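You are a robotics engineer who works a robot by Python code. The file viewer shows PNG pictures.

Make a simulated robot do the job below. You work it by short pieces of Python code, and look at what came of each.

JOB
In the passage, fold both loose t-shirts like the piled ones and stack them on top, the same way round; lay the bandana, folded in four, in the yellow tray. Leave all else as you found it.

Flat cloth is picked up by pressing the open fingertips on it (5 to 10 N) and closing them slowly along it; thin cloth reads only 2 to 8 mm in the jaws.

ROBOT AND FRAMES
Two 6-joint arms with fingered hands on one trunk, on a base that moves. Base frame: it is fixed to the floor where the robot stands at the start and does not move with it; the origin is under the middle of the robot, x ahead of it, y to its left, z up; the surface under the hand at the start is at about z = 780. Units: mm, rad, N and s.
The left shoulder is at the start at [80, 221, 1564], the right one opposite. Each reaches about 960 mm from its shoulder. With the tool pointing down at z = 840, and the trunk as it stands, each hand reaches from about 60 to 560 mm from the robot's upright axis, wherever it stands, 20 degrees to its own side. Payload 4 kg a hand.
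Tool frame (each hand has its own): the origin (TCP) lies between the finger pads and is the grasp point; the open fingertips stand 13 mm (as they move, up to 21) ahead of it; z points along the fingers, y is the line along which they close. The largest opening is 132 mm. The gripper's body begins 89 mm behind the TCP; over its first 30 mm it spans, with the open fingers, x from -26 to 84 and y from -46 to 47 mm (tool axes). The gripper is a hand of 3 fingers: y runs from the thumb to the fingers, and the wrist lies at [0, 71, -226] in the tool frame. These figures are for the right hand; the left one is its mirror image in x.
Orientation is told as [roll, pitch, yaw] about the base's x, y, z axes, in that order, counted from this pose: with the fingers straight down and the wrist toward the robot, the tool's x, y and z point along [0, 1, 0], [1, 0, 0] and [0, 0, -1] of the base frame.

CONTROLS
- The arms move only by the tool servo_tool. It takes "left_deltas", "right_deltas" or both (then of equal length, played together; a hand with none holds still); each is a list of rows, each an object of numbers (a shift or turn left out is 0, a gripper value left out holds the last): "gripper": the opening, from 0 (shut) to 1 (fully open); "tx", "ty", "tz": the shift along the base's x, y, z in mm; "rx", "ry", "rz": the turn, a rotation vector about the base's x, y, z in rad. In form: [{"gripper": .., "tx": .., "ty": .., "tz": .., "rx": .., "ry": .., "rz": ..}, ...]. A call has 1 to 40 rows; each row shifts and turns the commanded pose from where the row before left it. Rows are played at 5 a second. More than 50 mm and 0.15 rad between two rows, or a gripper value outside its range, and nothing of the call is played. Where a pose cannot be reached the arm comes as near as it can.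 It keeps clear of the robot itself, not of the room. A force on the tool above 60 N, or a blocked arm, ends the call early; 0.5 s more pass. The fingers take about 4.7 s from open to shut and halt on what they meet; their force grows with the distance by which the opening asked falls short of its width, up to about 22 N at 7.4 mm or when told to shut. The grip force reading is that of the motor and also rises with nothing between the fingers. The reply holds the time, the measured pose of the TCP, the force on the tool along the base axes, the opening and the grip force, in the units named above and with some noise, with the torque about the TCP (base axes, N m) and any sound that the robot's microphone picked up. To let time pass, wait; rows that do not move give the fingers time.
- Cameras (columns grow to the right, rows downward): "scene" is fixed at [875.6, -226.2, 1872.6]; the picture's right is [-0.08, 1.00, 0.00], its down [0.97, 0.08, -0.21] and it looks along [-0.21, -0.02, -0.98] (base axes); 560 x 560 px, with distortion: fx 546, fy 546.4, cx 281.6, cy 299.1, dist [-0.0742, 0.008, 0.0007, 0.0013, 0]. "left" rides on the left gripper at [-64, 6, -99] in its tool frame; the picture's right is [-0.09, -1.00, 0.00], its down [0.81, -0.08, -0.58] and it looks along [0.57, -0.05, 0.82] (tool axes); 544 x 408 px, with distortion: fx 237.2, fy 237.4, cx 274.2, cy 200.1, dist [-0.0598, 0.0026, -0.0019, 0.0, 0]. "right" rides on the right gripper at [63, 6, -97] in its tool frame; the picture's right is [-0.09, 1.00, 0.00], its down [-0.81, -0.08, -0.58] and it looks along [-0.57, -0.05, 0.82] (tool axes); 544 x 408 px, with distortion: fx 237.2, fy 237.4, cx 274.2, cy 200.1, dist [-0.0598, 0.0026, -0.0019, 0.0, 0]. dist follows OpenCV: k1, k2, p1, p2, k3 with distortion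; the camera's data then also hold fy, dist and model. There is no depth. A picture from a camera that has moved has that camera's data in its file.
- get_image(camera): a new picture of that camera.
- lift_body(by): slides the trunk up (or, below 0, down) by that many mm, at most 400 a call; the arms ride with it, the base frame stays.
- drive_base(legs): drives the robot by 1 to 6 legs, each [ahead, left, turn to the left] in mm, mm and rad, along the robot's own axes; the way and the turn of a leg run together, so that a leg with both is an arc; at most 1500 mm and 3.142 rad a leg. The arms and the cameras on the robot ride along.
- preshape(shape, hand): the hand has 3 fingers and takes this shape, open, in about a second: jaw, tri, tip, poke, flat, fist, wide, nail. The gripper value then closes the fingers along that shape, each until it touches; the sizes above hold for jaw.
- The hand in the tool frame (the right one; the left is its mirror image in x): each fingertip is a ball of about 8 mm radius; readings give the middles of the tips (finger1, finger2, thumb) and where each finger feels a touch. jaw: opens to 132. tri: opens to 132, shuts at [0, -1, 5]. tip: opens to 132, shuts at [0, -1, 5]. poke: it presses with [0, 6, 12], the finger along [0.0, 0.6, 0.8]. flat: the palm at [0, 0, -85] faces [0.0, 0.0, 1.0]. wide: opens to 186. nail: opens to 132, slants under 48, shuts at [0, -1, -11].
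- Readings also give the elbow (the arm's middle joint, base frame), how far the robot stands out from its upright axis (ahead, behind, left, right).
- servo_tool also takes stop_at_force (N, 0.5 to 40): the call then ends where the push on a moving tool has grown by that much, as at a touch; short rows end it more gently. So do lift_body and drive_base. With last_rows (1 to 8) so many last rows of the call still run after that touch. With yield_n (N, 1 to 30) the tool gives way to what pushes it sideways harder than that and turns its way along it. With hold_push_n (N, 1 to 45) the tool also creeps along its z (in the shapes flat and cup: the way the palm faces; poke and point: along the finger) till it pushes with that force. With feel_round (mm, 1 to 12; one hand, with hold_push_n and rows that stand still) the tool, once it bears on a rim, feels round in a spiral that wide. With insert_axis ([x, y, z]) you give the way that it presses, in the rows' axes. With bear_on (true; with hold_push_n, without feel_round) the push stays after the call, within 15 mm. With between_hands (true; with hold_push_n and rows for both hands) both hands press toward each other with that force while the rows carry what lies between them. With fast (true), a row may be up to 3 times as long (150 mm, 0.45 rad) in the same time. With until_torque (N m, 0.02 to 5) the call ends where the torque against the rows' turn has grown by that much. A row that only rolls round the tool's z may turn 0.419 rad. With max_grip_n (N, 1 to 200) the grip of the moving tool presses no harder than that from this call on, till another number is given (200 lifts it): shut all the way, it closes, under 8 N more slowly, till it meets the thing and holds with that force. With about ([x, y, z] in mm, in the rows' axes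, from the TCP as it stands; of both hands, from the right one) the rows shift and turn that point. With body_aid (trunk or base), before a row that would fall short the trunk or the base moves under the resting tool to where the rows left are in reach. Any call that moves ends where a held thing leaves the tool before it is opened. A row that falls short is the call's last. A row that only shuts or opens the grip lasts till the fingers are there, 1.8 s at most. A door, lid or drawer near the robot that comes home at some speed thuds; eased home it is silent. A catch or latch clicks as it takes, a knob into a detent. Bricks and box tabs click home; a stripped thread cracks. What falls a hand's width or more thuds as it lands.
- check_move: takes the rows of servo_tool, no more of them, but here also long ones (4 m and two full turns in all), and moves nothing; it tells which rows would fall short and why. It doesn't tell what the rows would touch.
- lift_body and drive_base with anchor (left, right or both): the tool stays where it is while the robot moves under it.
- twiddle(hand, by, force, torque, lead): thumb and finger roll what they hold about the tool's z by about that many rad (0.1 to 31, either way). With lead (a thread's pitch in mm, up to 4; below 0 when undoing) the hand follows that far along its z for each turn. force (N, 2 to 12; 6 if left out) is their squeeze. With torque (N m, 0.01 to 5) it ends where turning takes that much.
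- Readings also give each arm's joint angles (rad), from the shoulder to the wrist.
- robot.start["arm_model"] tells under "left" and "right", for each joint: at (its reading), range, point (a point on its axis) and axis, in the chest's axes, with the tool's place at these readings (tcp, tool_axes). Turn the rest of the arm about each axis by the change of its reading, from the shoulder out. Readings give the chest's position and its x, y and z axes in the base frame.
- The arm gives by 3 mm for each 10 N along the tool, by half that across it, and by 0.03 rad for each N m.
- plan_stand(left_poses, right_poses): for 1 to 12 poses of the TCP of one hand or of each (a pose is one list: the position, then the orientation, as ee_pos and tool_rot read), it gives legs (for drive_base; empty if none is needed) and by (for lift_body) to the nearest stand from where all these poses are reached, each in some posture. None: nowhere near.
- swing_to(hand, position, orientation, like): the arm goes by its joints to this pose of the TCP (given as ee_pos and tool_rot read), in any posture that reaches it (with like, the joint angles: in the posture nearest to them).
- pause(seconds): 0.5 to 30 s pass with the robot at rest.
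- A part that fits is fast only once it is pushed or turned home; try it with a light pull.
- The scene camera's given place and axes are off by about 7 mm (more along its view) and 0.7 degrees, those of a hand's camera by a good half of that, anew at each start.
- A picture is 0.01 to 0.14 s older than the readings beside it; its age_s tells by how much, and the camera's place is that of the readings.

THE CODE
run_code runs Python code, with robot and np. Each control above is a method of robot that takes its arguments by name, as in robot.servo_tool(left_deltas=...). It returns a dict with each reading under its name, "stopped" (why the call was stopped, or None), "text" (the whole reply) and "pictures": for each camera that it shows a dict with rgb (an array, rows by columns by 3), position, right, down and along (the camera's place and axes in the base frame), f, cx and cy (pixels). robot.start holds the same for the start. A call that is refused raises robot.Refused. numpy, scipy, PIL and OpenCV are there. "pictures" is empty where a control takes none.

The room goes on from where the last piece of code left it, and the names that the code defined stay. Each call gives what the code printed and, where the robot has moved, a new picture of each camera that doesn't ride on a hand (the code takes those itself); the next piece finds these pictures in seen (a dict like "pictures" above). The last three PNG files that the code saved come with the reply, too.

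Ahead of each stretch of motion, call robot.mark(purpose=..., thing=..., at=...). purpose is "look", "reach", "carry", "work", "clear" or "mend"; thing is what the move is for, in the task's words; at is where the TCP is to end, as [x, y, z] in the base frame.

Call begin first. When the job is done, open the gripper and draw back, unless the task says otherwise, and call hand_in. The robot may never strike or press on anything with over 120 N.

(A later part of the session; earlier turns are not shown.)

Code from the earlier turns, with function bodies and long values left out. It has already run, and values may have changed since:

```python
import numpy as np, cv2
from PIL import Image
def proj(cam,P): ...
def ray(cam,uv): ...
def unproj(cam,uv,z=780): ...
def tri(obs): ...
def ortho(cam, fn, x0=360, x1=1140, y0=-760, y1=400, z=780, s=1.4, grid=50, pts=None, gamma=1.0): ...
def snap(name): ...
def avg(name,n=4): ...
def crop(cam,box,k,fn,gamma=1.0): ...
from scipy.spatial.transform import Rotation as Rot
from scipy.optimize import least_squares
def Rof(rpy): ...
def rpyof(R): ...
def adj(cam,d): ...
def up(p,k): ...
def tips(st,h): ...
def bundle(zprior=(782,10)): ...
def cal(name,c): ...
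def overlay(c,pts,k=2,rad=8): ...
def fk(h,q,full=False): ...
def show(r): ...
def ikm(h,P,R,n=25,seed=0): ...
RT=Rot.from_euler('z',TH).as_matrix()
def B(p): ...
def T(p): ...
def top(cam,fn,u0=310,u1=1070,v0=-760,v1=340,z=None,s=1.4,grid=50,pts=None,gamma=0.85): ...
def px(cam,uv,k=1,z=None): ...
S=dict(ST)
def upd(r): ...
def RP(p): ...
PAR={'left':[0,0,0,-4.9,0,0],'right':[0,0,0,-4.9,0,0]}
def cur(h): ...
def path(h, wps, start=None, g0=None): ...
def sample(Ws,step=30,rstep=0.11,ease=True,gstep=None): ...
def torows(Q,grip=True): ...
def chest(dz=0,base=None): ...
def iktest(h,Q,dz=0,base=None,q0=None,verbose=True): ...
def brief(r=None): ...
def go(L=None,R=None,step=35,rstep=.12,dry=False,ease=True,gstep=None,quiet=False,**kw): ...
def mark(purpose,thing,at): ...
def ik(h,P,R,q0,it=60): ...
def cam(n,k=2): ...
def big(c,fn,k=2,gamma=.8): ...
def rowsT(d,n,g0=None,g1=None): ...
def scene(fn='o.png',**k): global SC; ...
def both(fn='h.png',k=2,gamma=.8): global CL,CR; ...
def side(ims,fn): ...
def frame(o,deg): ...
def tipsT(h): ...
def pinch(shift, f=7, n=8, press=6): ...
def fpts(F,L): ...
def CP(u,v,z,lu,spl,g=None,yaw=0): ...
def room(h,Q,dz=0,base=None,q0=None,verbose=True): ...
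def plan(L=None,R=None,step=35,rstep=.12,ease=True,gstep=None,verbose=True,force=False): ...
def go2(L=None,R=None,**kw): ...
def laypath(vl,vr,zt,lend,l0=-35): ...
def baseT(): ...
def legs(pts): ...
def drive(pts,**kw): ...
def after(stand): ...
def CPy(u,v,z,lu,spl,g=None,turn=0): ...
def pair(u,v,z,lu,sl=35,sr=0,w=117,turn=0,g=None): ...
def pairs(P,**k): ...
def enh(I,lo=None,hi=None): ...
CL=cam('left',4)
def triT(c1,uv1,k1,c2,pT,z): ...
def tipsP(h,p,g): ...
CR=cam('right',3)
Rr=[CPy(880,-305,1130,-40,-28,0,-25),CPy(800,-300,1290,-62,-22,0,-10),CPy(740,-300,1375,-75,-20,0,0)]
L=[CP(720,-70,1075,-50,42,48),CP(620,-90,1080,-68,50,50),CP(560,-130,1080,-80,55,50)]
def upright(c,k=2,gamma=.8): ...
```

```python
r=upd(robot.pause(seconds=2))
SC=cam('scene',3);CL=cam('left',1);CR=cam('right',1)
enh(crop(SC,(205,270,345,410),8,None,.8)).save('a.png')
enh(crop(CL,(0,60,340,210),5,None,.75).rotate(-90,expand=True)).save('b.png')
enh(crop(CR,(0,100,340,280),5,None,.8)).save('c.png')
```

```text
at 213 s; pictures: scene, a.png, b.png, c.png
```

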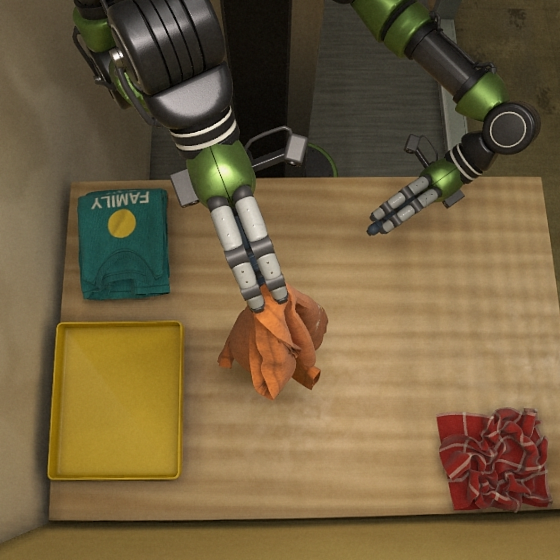

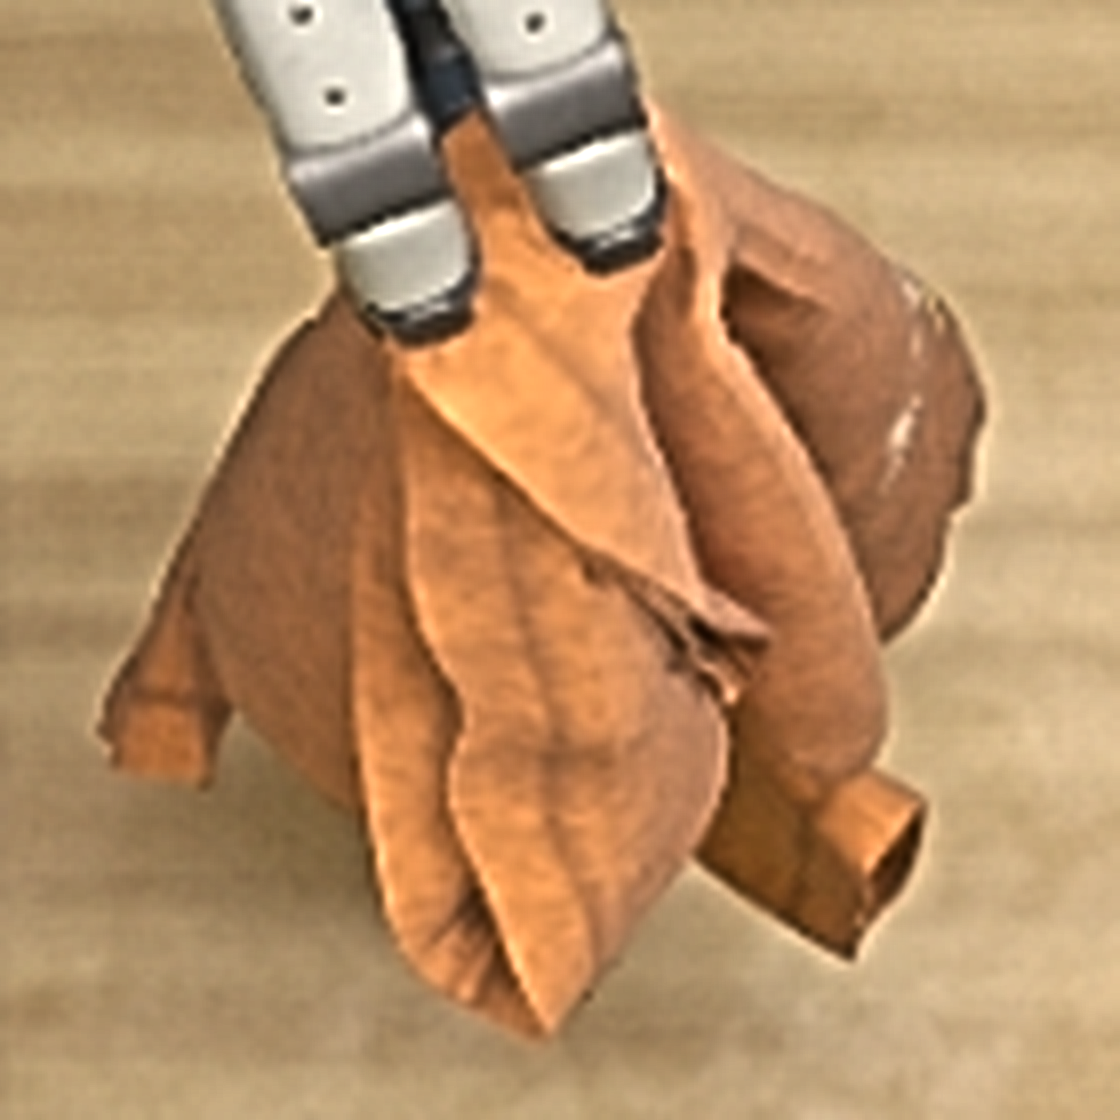

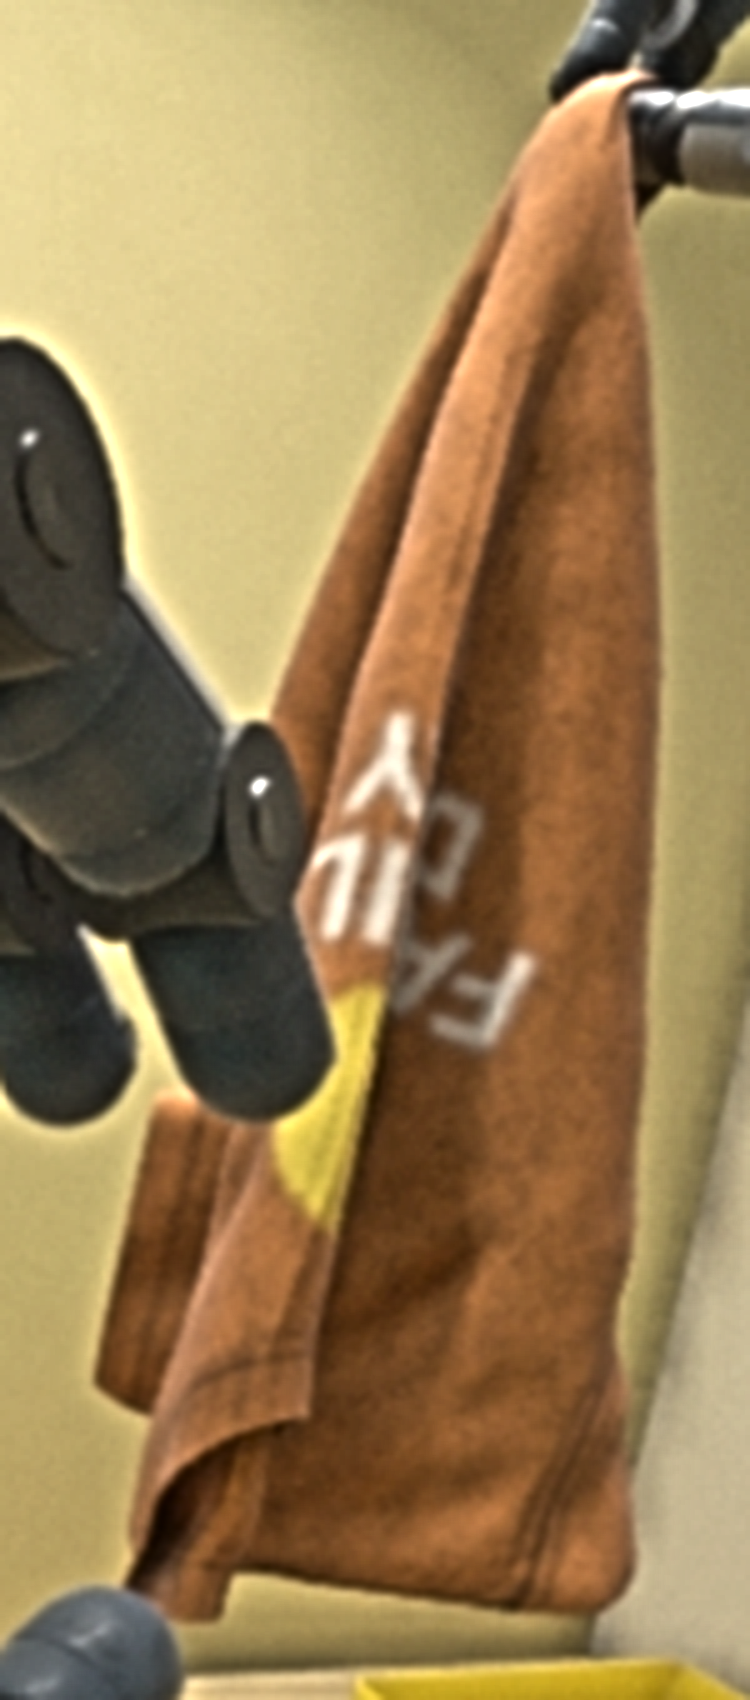

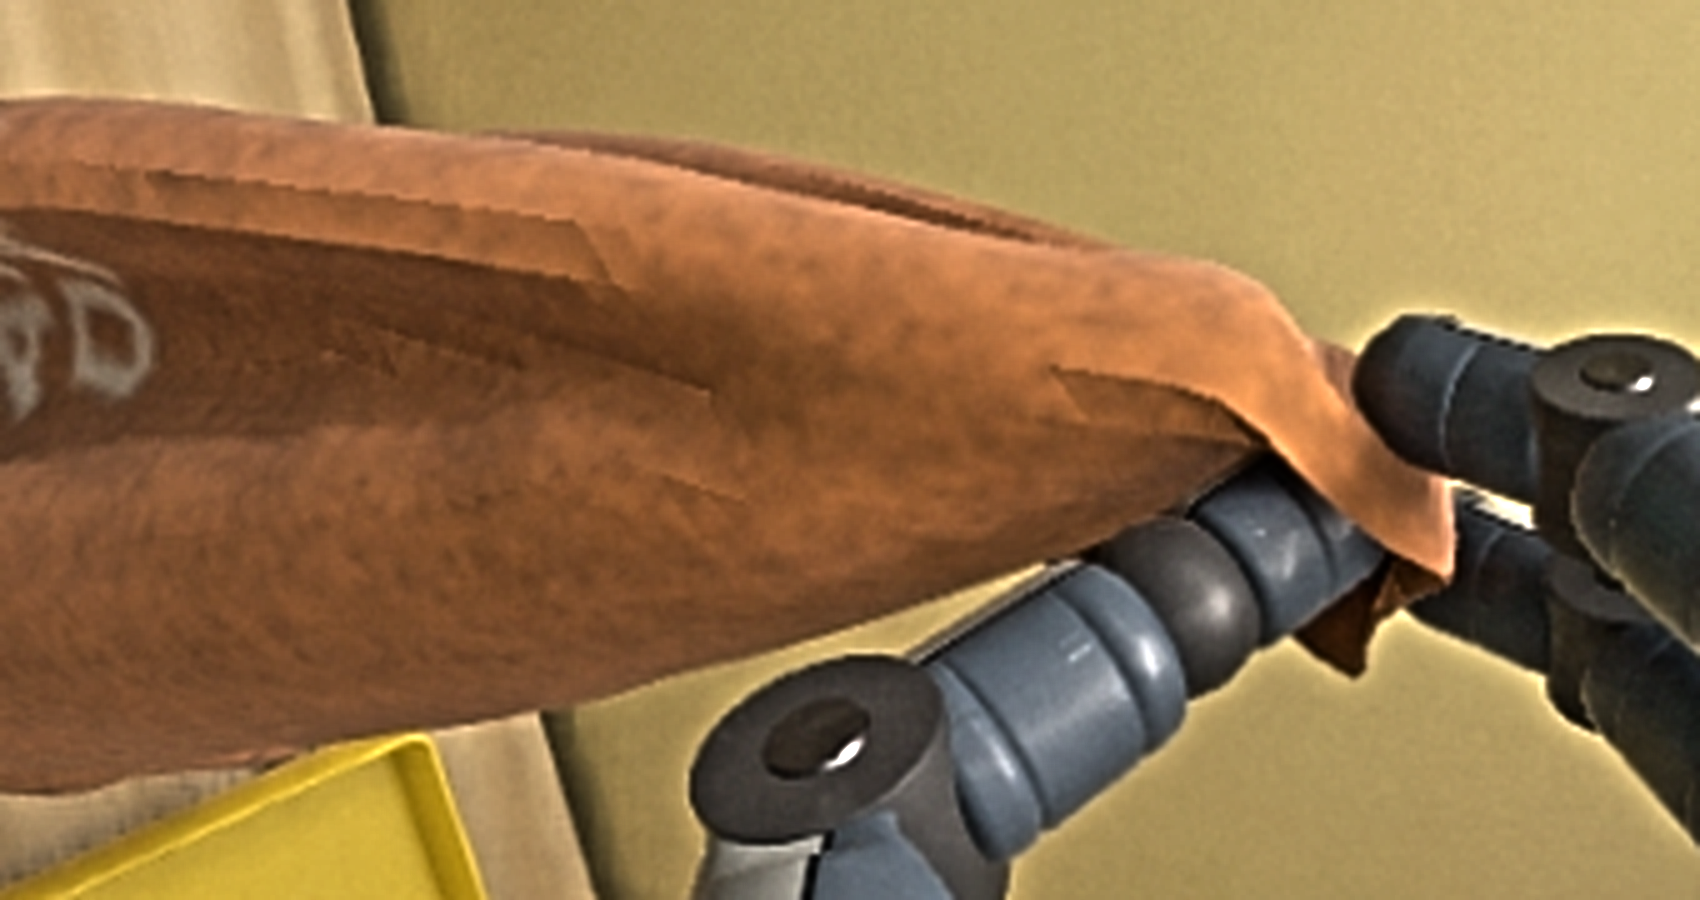

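```python
for z in(1330,1300,1270): print(z,px(SC,(301.2,350),1,z).round())
for z in(1180,1140,1100): print('B',z,px(SC,(273.7,400),1,z).round())
mark('reach','orange t-shirt',[745,-255,1305])
Rr=[CPy(735,-315,1375,-75,-20,0,22),CPy(725,-325,1375,-75,-20,0,45)]
L=[CP(630,-100,1190,-55,65,45),CP(725,-130,1315,-20,72,40)]
print(plan(L,Rr,step=32))
```

```text
1330 [ 783. -268. 1330.]
1300 [ 779. -266. 1300.]
1270 [ 775. -265. 1270.]
B 1180 [ 826. -296. 1180.]
B 1140 [ 825. -296. 1140.]
B 1100 [ 823. -296. 1100.]
13 rows left hand would fall short: row 4, 5, 6, 7, 8, 9, 10, 11, 12, 13 (row 4: joint 5 at its end (1 is at the shoulder); short by 15.0 mm and 0.052 rad; no clear posture reaches the last pose from here; it does with the base 300.0 mm ahead and 0.0 to the left and the trunk moved by -300.0; with body_aid the robot looks for a place from which the rows are in reach)
left OK bad [(4, 18, np.float64(0.08)), (5, 45, np.float64(0.2)), (6, 72, np.float64(0.32)), (7, 98, np.float64(0.44)), (8, 123, np.float64(0.54)), (9, 144, np.float64(0.62)), (10, 159, np.float64(0.68)), (11, 165, np.float64(0.7)), (12, 166, np.float64(0.7)), (13, 164, np.float64(0.7))] elbow v -170..-0 u 191..471 z>1207 | wrist v 55..146 u 446..756 z>1175 | cam v>-93 | j3>1.55 j5<2.01 j6<1.57
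right OK bad [(6, 2, np.float64(0.01)), (7, 5, np.float64(0.02)), (8, 9, np.float64(0.04)), (9, 14, np.float64(0.06)), (10, 19, np.float64(0.08)), (11, 24, np.float64(0.1)), (12, 29, np.float64(0.12)), (13, 31, np.float64(0.13))] elbow v -529..-482 u 373..423 z>1224 | wrist v -513..-378 u 553..647 z>1498 | cam v>-378 | j3>2.24 j5<2.01 j6<0.51
False
at 213 s; pictures: scene
```

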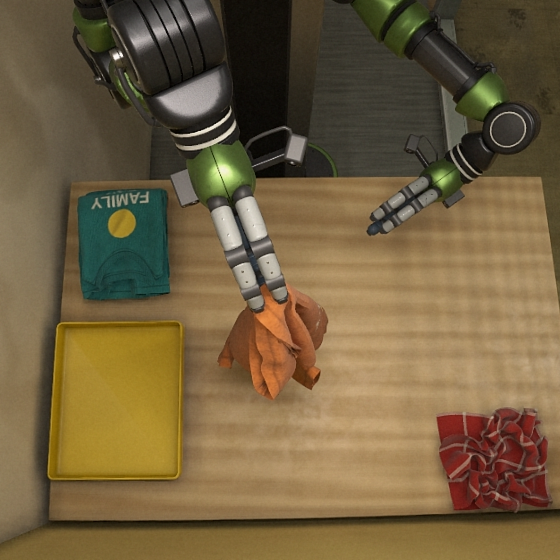

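```python
def parR(R,guess):
    return least_squares(lambda a:Rot.from_matrix(RP([0,0,0,*a])@R.T).as_rotvec(),guess).x
def aim(az,el,roll):
    # tool z toward azimuth az, elevation el (table frame); roll 0: fingers up, + turns the fingers to the pointing direction's left
    a,e=np.radians(az),np.radians(el);zz=np.array([np.cos(e)*np.cos(a),np.cos(e)*np.sin(a),np.sin(e)])
    lf=np.array([-np.sin(a),np.cos(a),0]);upv=np.cross(zz,lf);r_=np.radians(roll)
    yy=np.cos(r_)*upv+np.sin(r_)*lf;return RT@np.array([np.cross(yy,zz),yy,zz]).T
def reach(h,P,R,q0=None):
    C,A=chest();q,e,er=ik(h,A.T@(B(P)-C),A.T@R,S[h+'_joint angles'] if q0 is None else q0,80)
    return e<1 and er<.01,q
for z in(1290,1200,1100):
  for u,v in((700,-330),(780,-330),(700,-250),(620,-330)):
    ph=[p for p in(30,45,60,75,90) if reach('right',[u,v,z],RP(CPy(0,0,0,-75,-20,0,p)))[0]]
    out=[]
    for p in ph[-2:]:
        f=40+p;P=np.array([u+50*np.cos(np.radians(f)),v+50*np.sin(np.radians(f)),z-75])
        for daz in(0,25):
            ok=[(el,ro) for el in(-30,0,25) for ro in(45,70,90) if reach('left',P,aim(f-180+daz,el,ro))[0]]
            out.append((p,daz,ok))
    print(z,u,v,ph,out)
```

```text
1290 700 -330 [30, 45] [(30, 0, []), (30, 25, []), (45, 0, []), (45, 25, [(0, 45), (25, 45), (25, 70)])]
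1290 780 -330 [30, 45, 60] [(45, 0, []), (45, 25, [(0, 45), (0, 70), (25, 45), (25, 70)]), (60, 0, [(25, 45)]), (60, 25, [(-30, 70), (-30, 90), (0, 45), (0, 70), (0, 90), (25, 45), (25, 70), (25, 90)])]
1290 700 -250 [30, 45, 60] [(45, 0, []), (45, 25, [(25, 45)]), (60, 0, []), (60, 25, [(0, 45), (0, 70), (0, 90), (25, 45), (25, 70)])]
1290 620 -330 [30, 45] [(30, 0, []), (30, 25, []), (45, 0, []), (45, 25, [(0, 45), (25, 45), (25, 70)])]
1200 700 -330 [30, 45, 60, 75] [(60, 0, [(0, 45), (25, 45)]), (60, 25, [(-30, 45), (-30, 70), (-30, 90), (0, 45), (0, 70), (0, 90), (25, 45), (25, 70), (25, 90)]), (75, 0, [(-30, 90), (0, 45), (0, 70), (0, 90), (25, 45), (25, 70)]), (75, 25, [(-30, 45), (-30, 70), (-30, 90), (0, 45), (0, 70), (0, 90), (25, 45), (25, 70), (25, 90)])]
1200 780 -330 [30, 45, 60, 75, 90] [(75, 0, [(-30, 45), (-30, 90), (0, 45), (0, 70), (0, 90), (25, 45), (25, 70)]), (75, 25, [(-30, 45), (-30, 70), (-30, 90), (0, 45), (0, 70), (0, 90), (25, 45), (25, 70), (25, 90)]), (90, 0, [(-30, 45), (-30, 70), (-30, 90), (0, 45), (0, 70), (0, 90), (25, 45), (25, 70), (25, 90)]), (90, 25, [(-30, 45), (-30, 70), (-30, 90), (0, 45), (0, 70), (0, 90), (25, 45), (25, 70), (25, 90)])]
1200 700 -250 [30, 45, 60, 75, 90] [(75, 0, [(0, 45), (25, 45)]), (75, 25, [(-30, 45), (-30, 70), (-30, 90), (0, 45), (0, 70), (0, 90), (25, 45), (25, 70), (25, 90)]), (90, 0, [(-30, 45), (-30, 70), (-30, 90), (0, 45), (0, 70), (0, 90), (25, 45), (25, 70), (25, 90)]), (90, 25, [(-30, 45), (-30, 70), (-30, 90), (0, 45), (0, 70), (0, 90), (25, 45), (25, 70), (25, 90)])]
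1200 620 -330 [30, 45, 60] [(45, 0, []), (45, 25, [(0, 45), (25, 45)]), (60, 0, [(25, 45)]), (60, 25, [(-30, 45), (-30, 70), (-30, 90), (0, 45), (0, 70), (0, 90), (25, 45), (25, 70), (25, 90)])]
1100 700 -330 [30, 45, 60, 75, 90] [(75, 0, [(-30, 45), (-30, 70), (-30, 90), (0, 45), (0, 70), (0, 90), (25, 45)]), (75, 25, [(-30, 45), (-30, 70), (-30, 90), (0, 45), (0, 70), (0, 90), (25, 45), (25, 70), (25, 90)]), (90, 0, [(-30, 45), (-30, 70), (-30, 90), (0, 45), (0, 70), (0, 90), (25, 45), (25, 70)]), (90, 25, [(-30, 45), (-30, 70), (-30, 90), (0, 45), (0, 70), (0, 90), (25, 45), (25, 70), (25, 90)])]
1100 780 -330 [30, 45, 60, 75, 90] [(75, 0, [(-30, 45), (-30, 70), (-30, 90), (0, 45), (0, 70), (0, 90)]), (75, 25, [(-30, 45), (-30, 70), (-30, 90), (0, 45), (0, 70), (0, 90), (25, 45)]), (90, 0, [(-30, 45), (-30, 70), (-30, 90), (0, 45), (0, 70), (0, 90), (25, 45)]), (90, 25, [(-30, 45), (-30, 70), (-30, 90), (0, 45), (0, 70), (0, 90), (25, 45), (25, 70)])]
1100 700 -250 [30, 45, 60, 75, 90] [(75, 0, [(-30, 45), (0, 45), (0, 70), (25, 45)]), (75, 25, [(-30, 45), (-30, 70), (-30, 90), (0, 45), (0, 70), (0, 90), (25, 45), (25, 70), (25, 90)]), (90, 0, [(-30, 45), (-30, 70), (-30, 90), (0, 45), (0, 70), (0, 90), (25, 45), (25, 70)]), (90, 25, [(-30, 45), (-30, 70), (-30, 90), (0, 45), (0, 70), (0, 90), (25, 45), (25, 70), (25, 90)])]
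1100 620 -330 [30, 45, 60, 75, 90] [(75, 0, [(-30, 45), (-30, 70), (-30, 90), (0, 45), (0, 70), (0, 90), (25, 45), (25, 70)]), (75, 25, [(-30, 45), (-30, 70), (-30, 90), (0, 45), (0, 70), (0, 90), (25, 45), (25, 70), (25, 90)]), (90, 0, [(-30, 45), (-30, 70), (-30, 90), (0, 45), (0, 70), (0, 90), (25, 45), (25, 70), (25, 90)]), (90, 25, [(-30, 45), (-30, 70), (-30, 90), (0, 45), (0, 70), (0, 90), (25, 45), (25, 70), (25, 90)])]
at 213 s; pictures: none, as the robot has not moved
```

```python
def AP(P,az,el,roll,g=None,guess=None):
    a=parR(aim(az,el,roll),guess if guess is not None else [az-roll,-60*np.cos(np.radians(az)),-60*np.sin(np.radians(az))]);return [*P,*a,g]
Rr=[CPy(775,-305,1325,-75,-20,0,32),CPy(790,-310,1275,-75,-20,0,68)]
L=[AP([630,-140,1140],-55,-5,35,45,PAR['left'][3:]),AP([712,-175,1198],-55,-3,72,40,[0,-50,70])]
print(np.round(np.array(L,float)),plan(L,Rr,step=30))
r=go2(L,Rr,step=30)
r=upd(robot.pause(seconds=1.5))
SC=cam('scene',1);CL=cam('left',1);CR=cam('right',1)
enh(crop(SC,(190,290,370,450),7,None,.8)).save('a.png')
enh(big(CL,None,3,.75)).save('b.png')
enh(big(CR,None,2,.75)).save('c.png')
```

```text
19 rows left hand would fall short: row 12, 14, 16 (row 12: joint 5 at its end (1 is at the shoulder); short by 11.0 mm and 0.07 rad; the last pose is in reach with the trunk moved by -300.0 mm; with body_aid the robot looks for a place from which the rows are in reach)
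left OK bad [(11, 4, np.float64(0.02)), (12, 8, np.float64(0.03)), (13, 10, np.float64(0.04)), (14, 12, np.float64(0.05)), (15, 13, np.float64(0.06)), (16, 13, np.float64(0.05)), (17, 11, np.float64(0.05)), (18, 9, np.float64(0.04)), (19, 9, np.float64(0.04))] elbow v -170..-79 u 191..319 z>1207 | wrist v 47..63 u 446..639 z>1175 | cam v>-107 | j3>1.71 j5<2.01 j6<1.57
right OK bad [] elbow v -529..-482 u 373..475 z>1223 | wrist v -512..-378 u 553..792 z>1398 | cam v>-402 | j3>1.62 j5<1.99 j6<1.12
[[ 630. -140. 1140.  -20.  -49.   70.   45.]
 [ 712. -175. 1198.   17.  -50.   71.   40.]] False
19 rows left hand would fall short: row 12, 14, 16 (row 12: joint 5 at its end (1 is at the shoulder); short by 11.0 mm and 0.07 rad; the last pose is in reach with the trunk moved by -300.0 mm; with body_aid the robot looks for a place from which the rows are in reach)
Traceback (most recent call last):
  File "code72", line 7, in <module>
    r=go2(L,Rr,step=30)
  File "code36", line 26, in go2
    if not plan(L,R,verbose=False,**k): raise RuntimeError('path not clear')
                                        ^^^^^^^^^^^^^^^^^^^^^^^^^^^^^^^^^^^^
RuntimeError: path not clear
at 213 s; pictures: scene
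```

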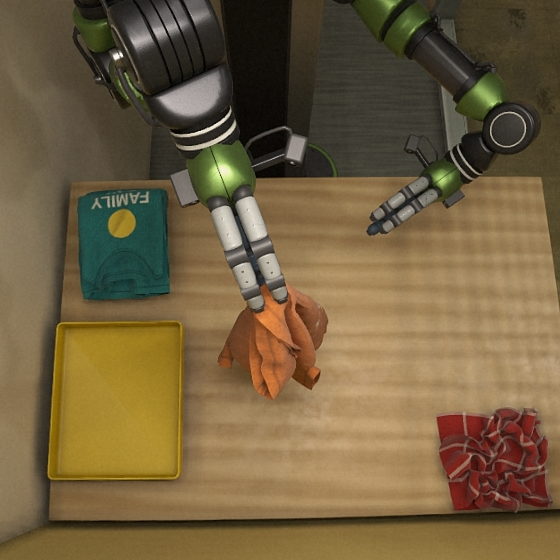

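```python
L=[AP([625,-155,1140],-48,-5,35,45,PAR['left'][3:]),AP([700,-190,1198],-45,0,72,40,[0,-50,70])]
r=go2(L,Rr,step=30)
r=upd(robot.pause(seconds=1.5))
SC=cam('scene',1);CL=cam('left',1);CR=cam('right',1)
enh(crop(SC,(190,290,370,450),7,None,.8)).save('a.png')
enh(big(CL,None,3,.75)).save('b.png')
enh(big(CR,None,2,.75)).save('c.png')
```

```text
left [ 700.8 -190.2 1197.5   26.9  -63.6   63.4] F [4.5, -1.4, 1.1] gap 40.8 grip 0.0
right [ 790.6 -309.8 1274.7   83.2   -2.3  -76.1] F [-1.7, -0.9, 0.0] gap 7.5 grip 21.5
t 217.5 stopped None chest z 1586.0 base [224.1, -300.9, 0.09]
  > left joints allow a turn about the tool's z of: [2.618, -3.142]
  > right joints allow a turn about the tool's z of: [0.0, -1.92]
  > stops so far: 1
at 220 s; pictures: scene, a.png, b.png, c.png
```

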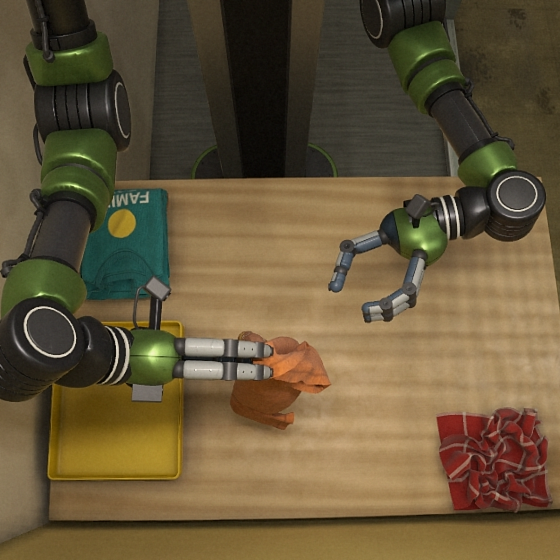

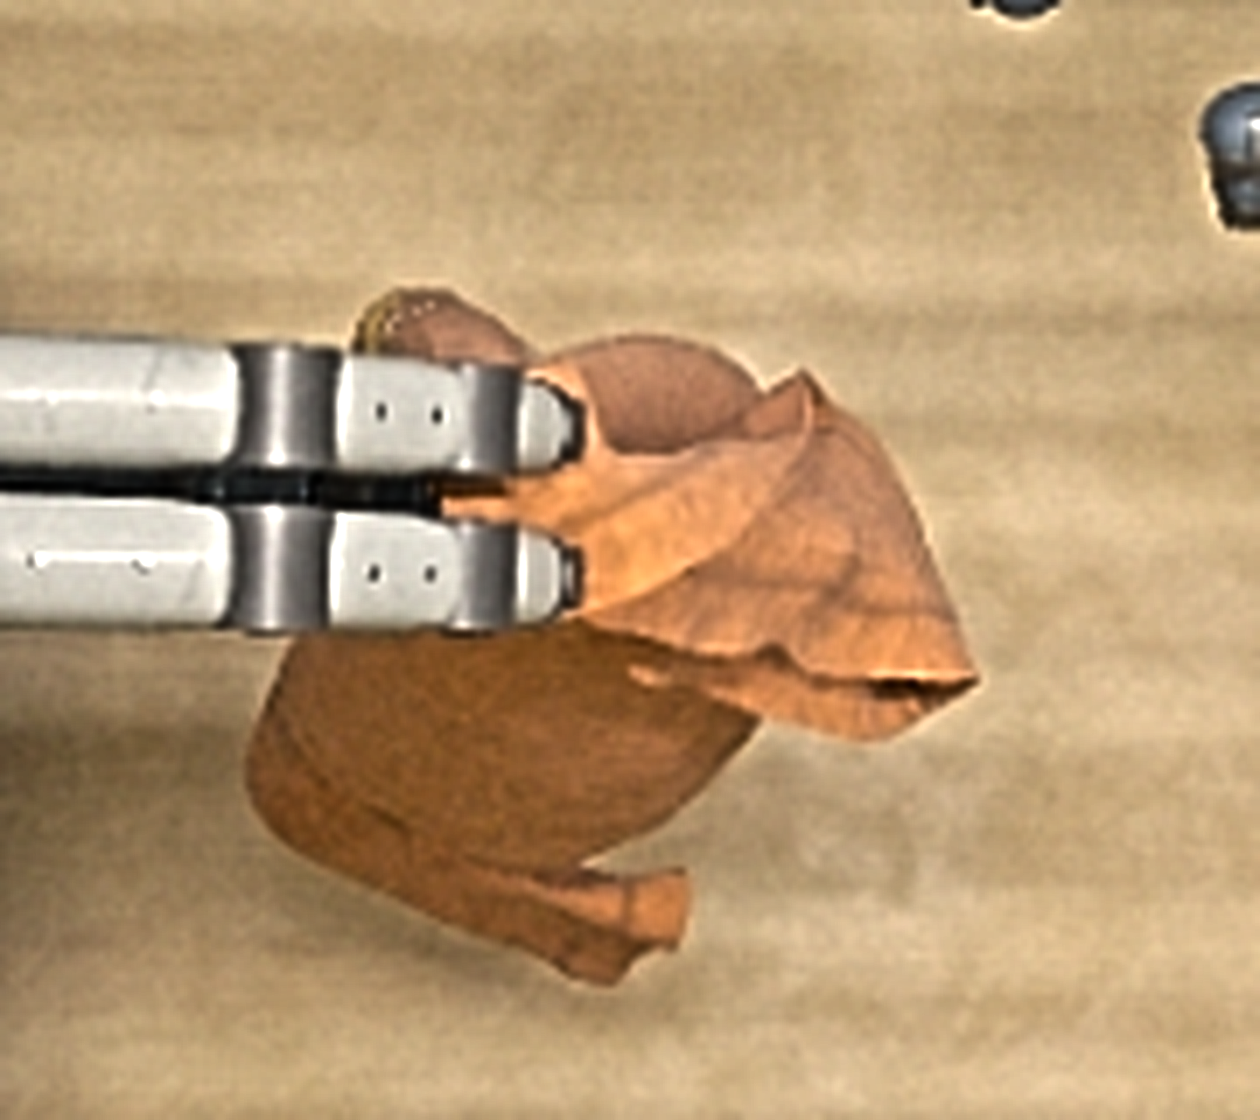

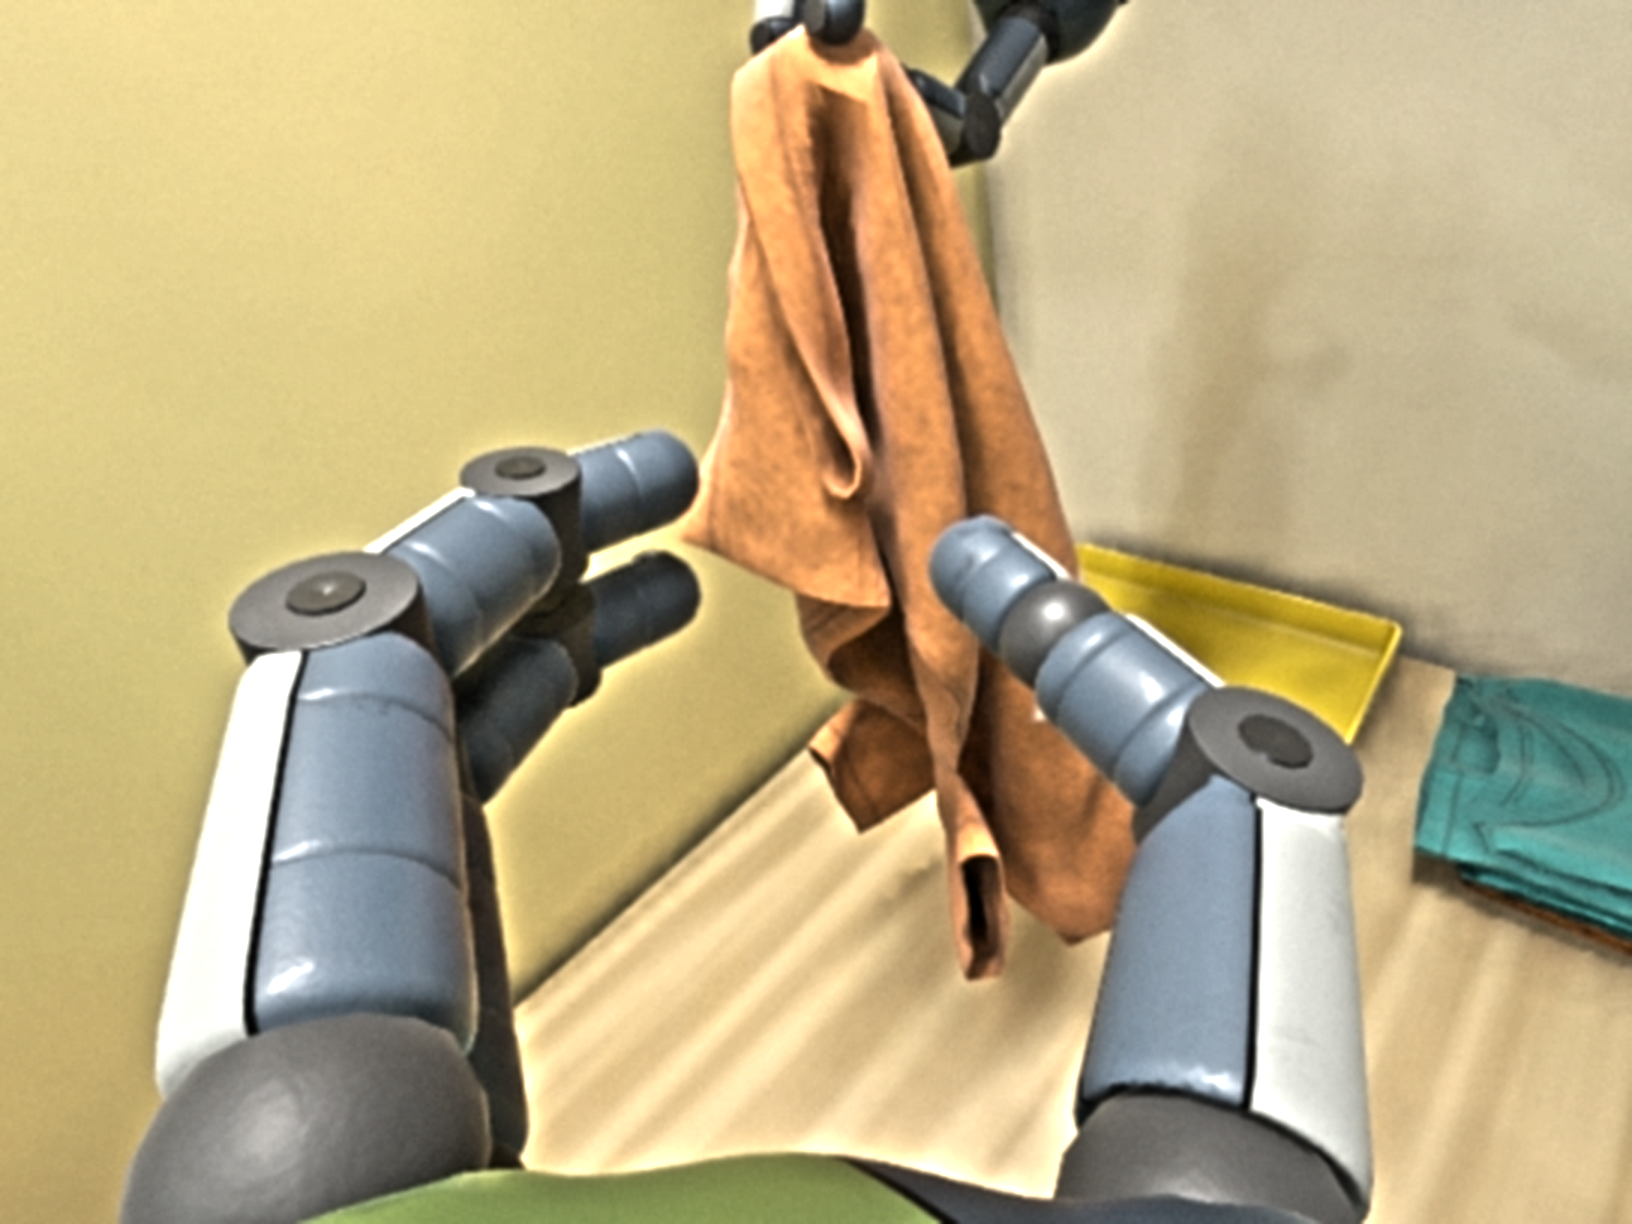

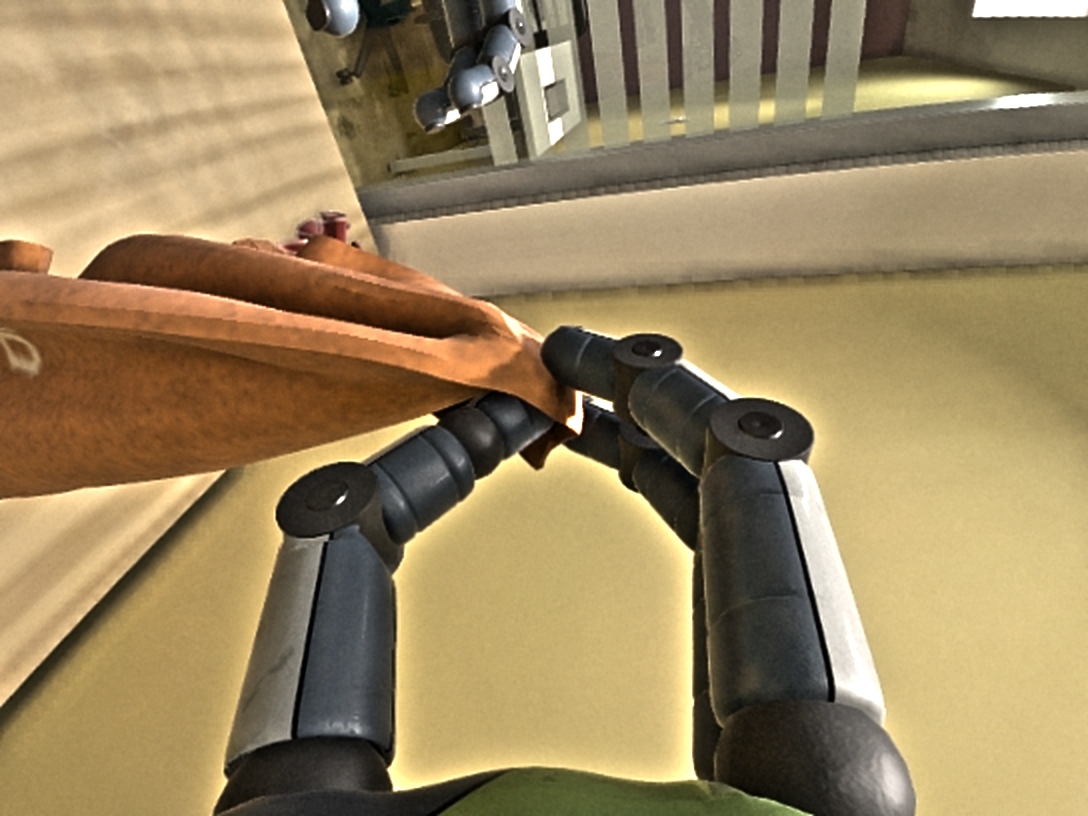

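```python
import inspect
brief()
CL=cam('left',3);CR=cam('right',3);SC=cam('scene',4)
big(CL,'a.png',3,.8);big(CR,'b.png',3,.8)
crop(SC,(190,290,410,460),7,'c.png',.85)
print(T(np.array(CL['position'])),T(np.array(CR['position'])))
print(tipsT('left'),tipsT('right'))
```

```text
left [ 700.6 -190.  1197.4   26.8  -63.6   63.5] F [4.4, -1.5, 0.9] gap 40.8 grip 0.0
right [ 790.9 -310.  1274.4   83.6   -1.8  -76. ] F [-1.3, -1.0, 0.0] gap 7.5 grip 21.8
t 219.2 stopped None chest z 1586.0 base [224.1, -300.9, 0.09]
[ 619.098 -129.868 1260.987] [ 716.642 -404.371 1314.164]
[[ 720.497 -177.269 1217.44 ]
 [ 724.616 -171.817 1195.034]
 [ 683.58  -212.467 1188.806]] [[ 780.276 -303.228 1282.76 ]
 [ 804.855 -304.621 1280.73 ]
 [ 789.572 -311.798 1269.079]]
at 220 s; pictures: a.png, b.png, c.png
```

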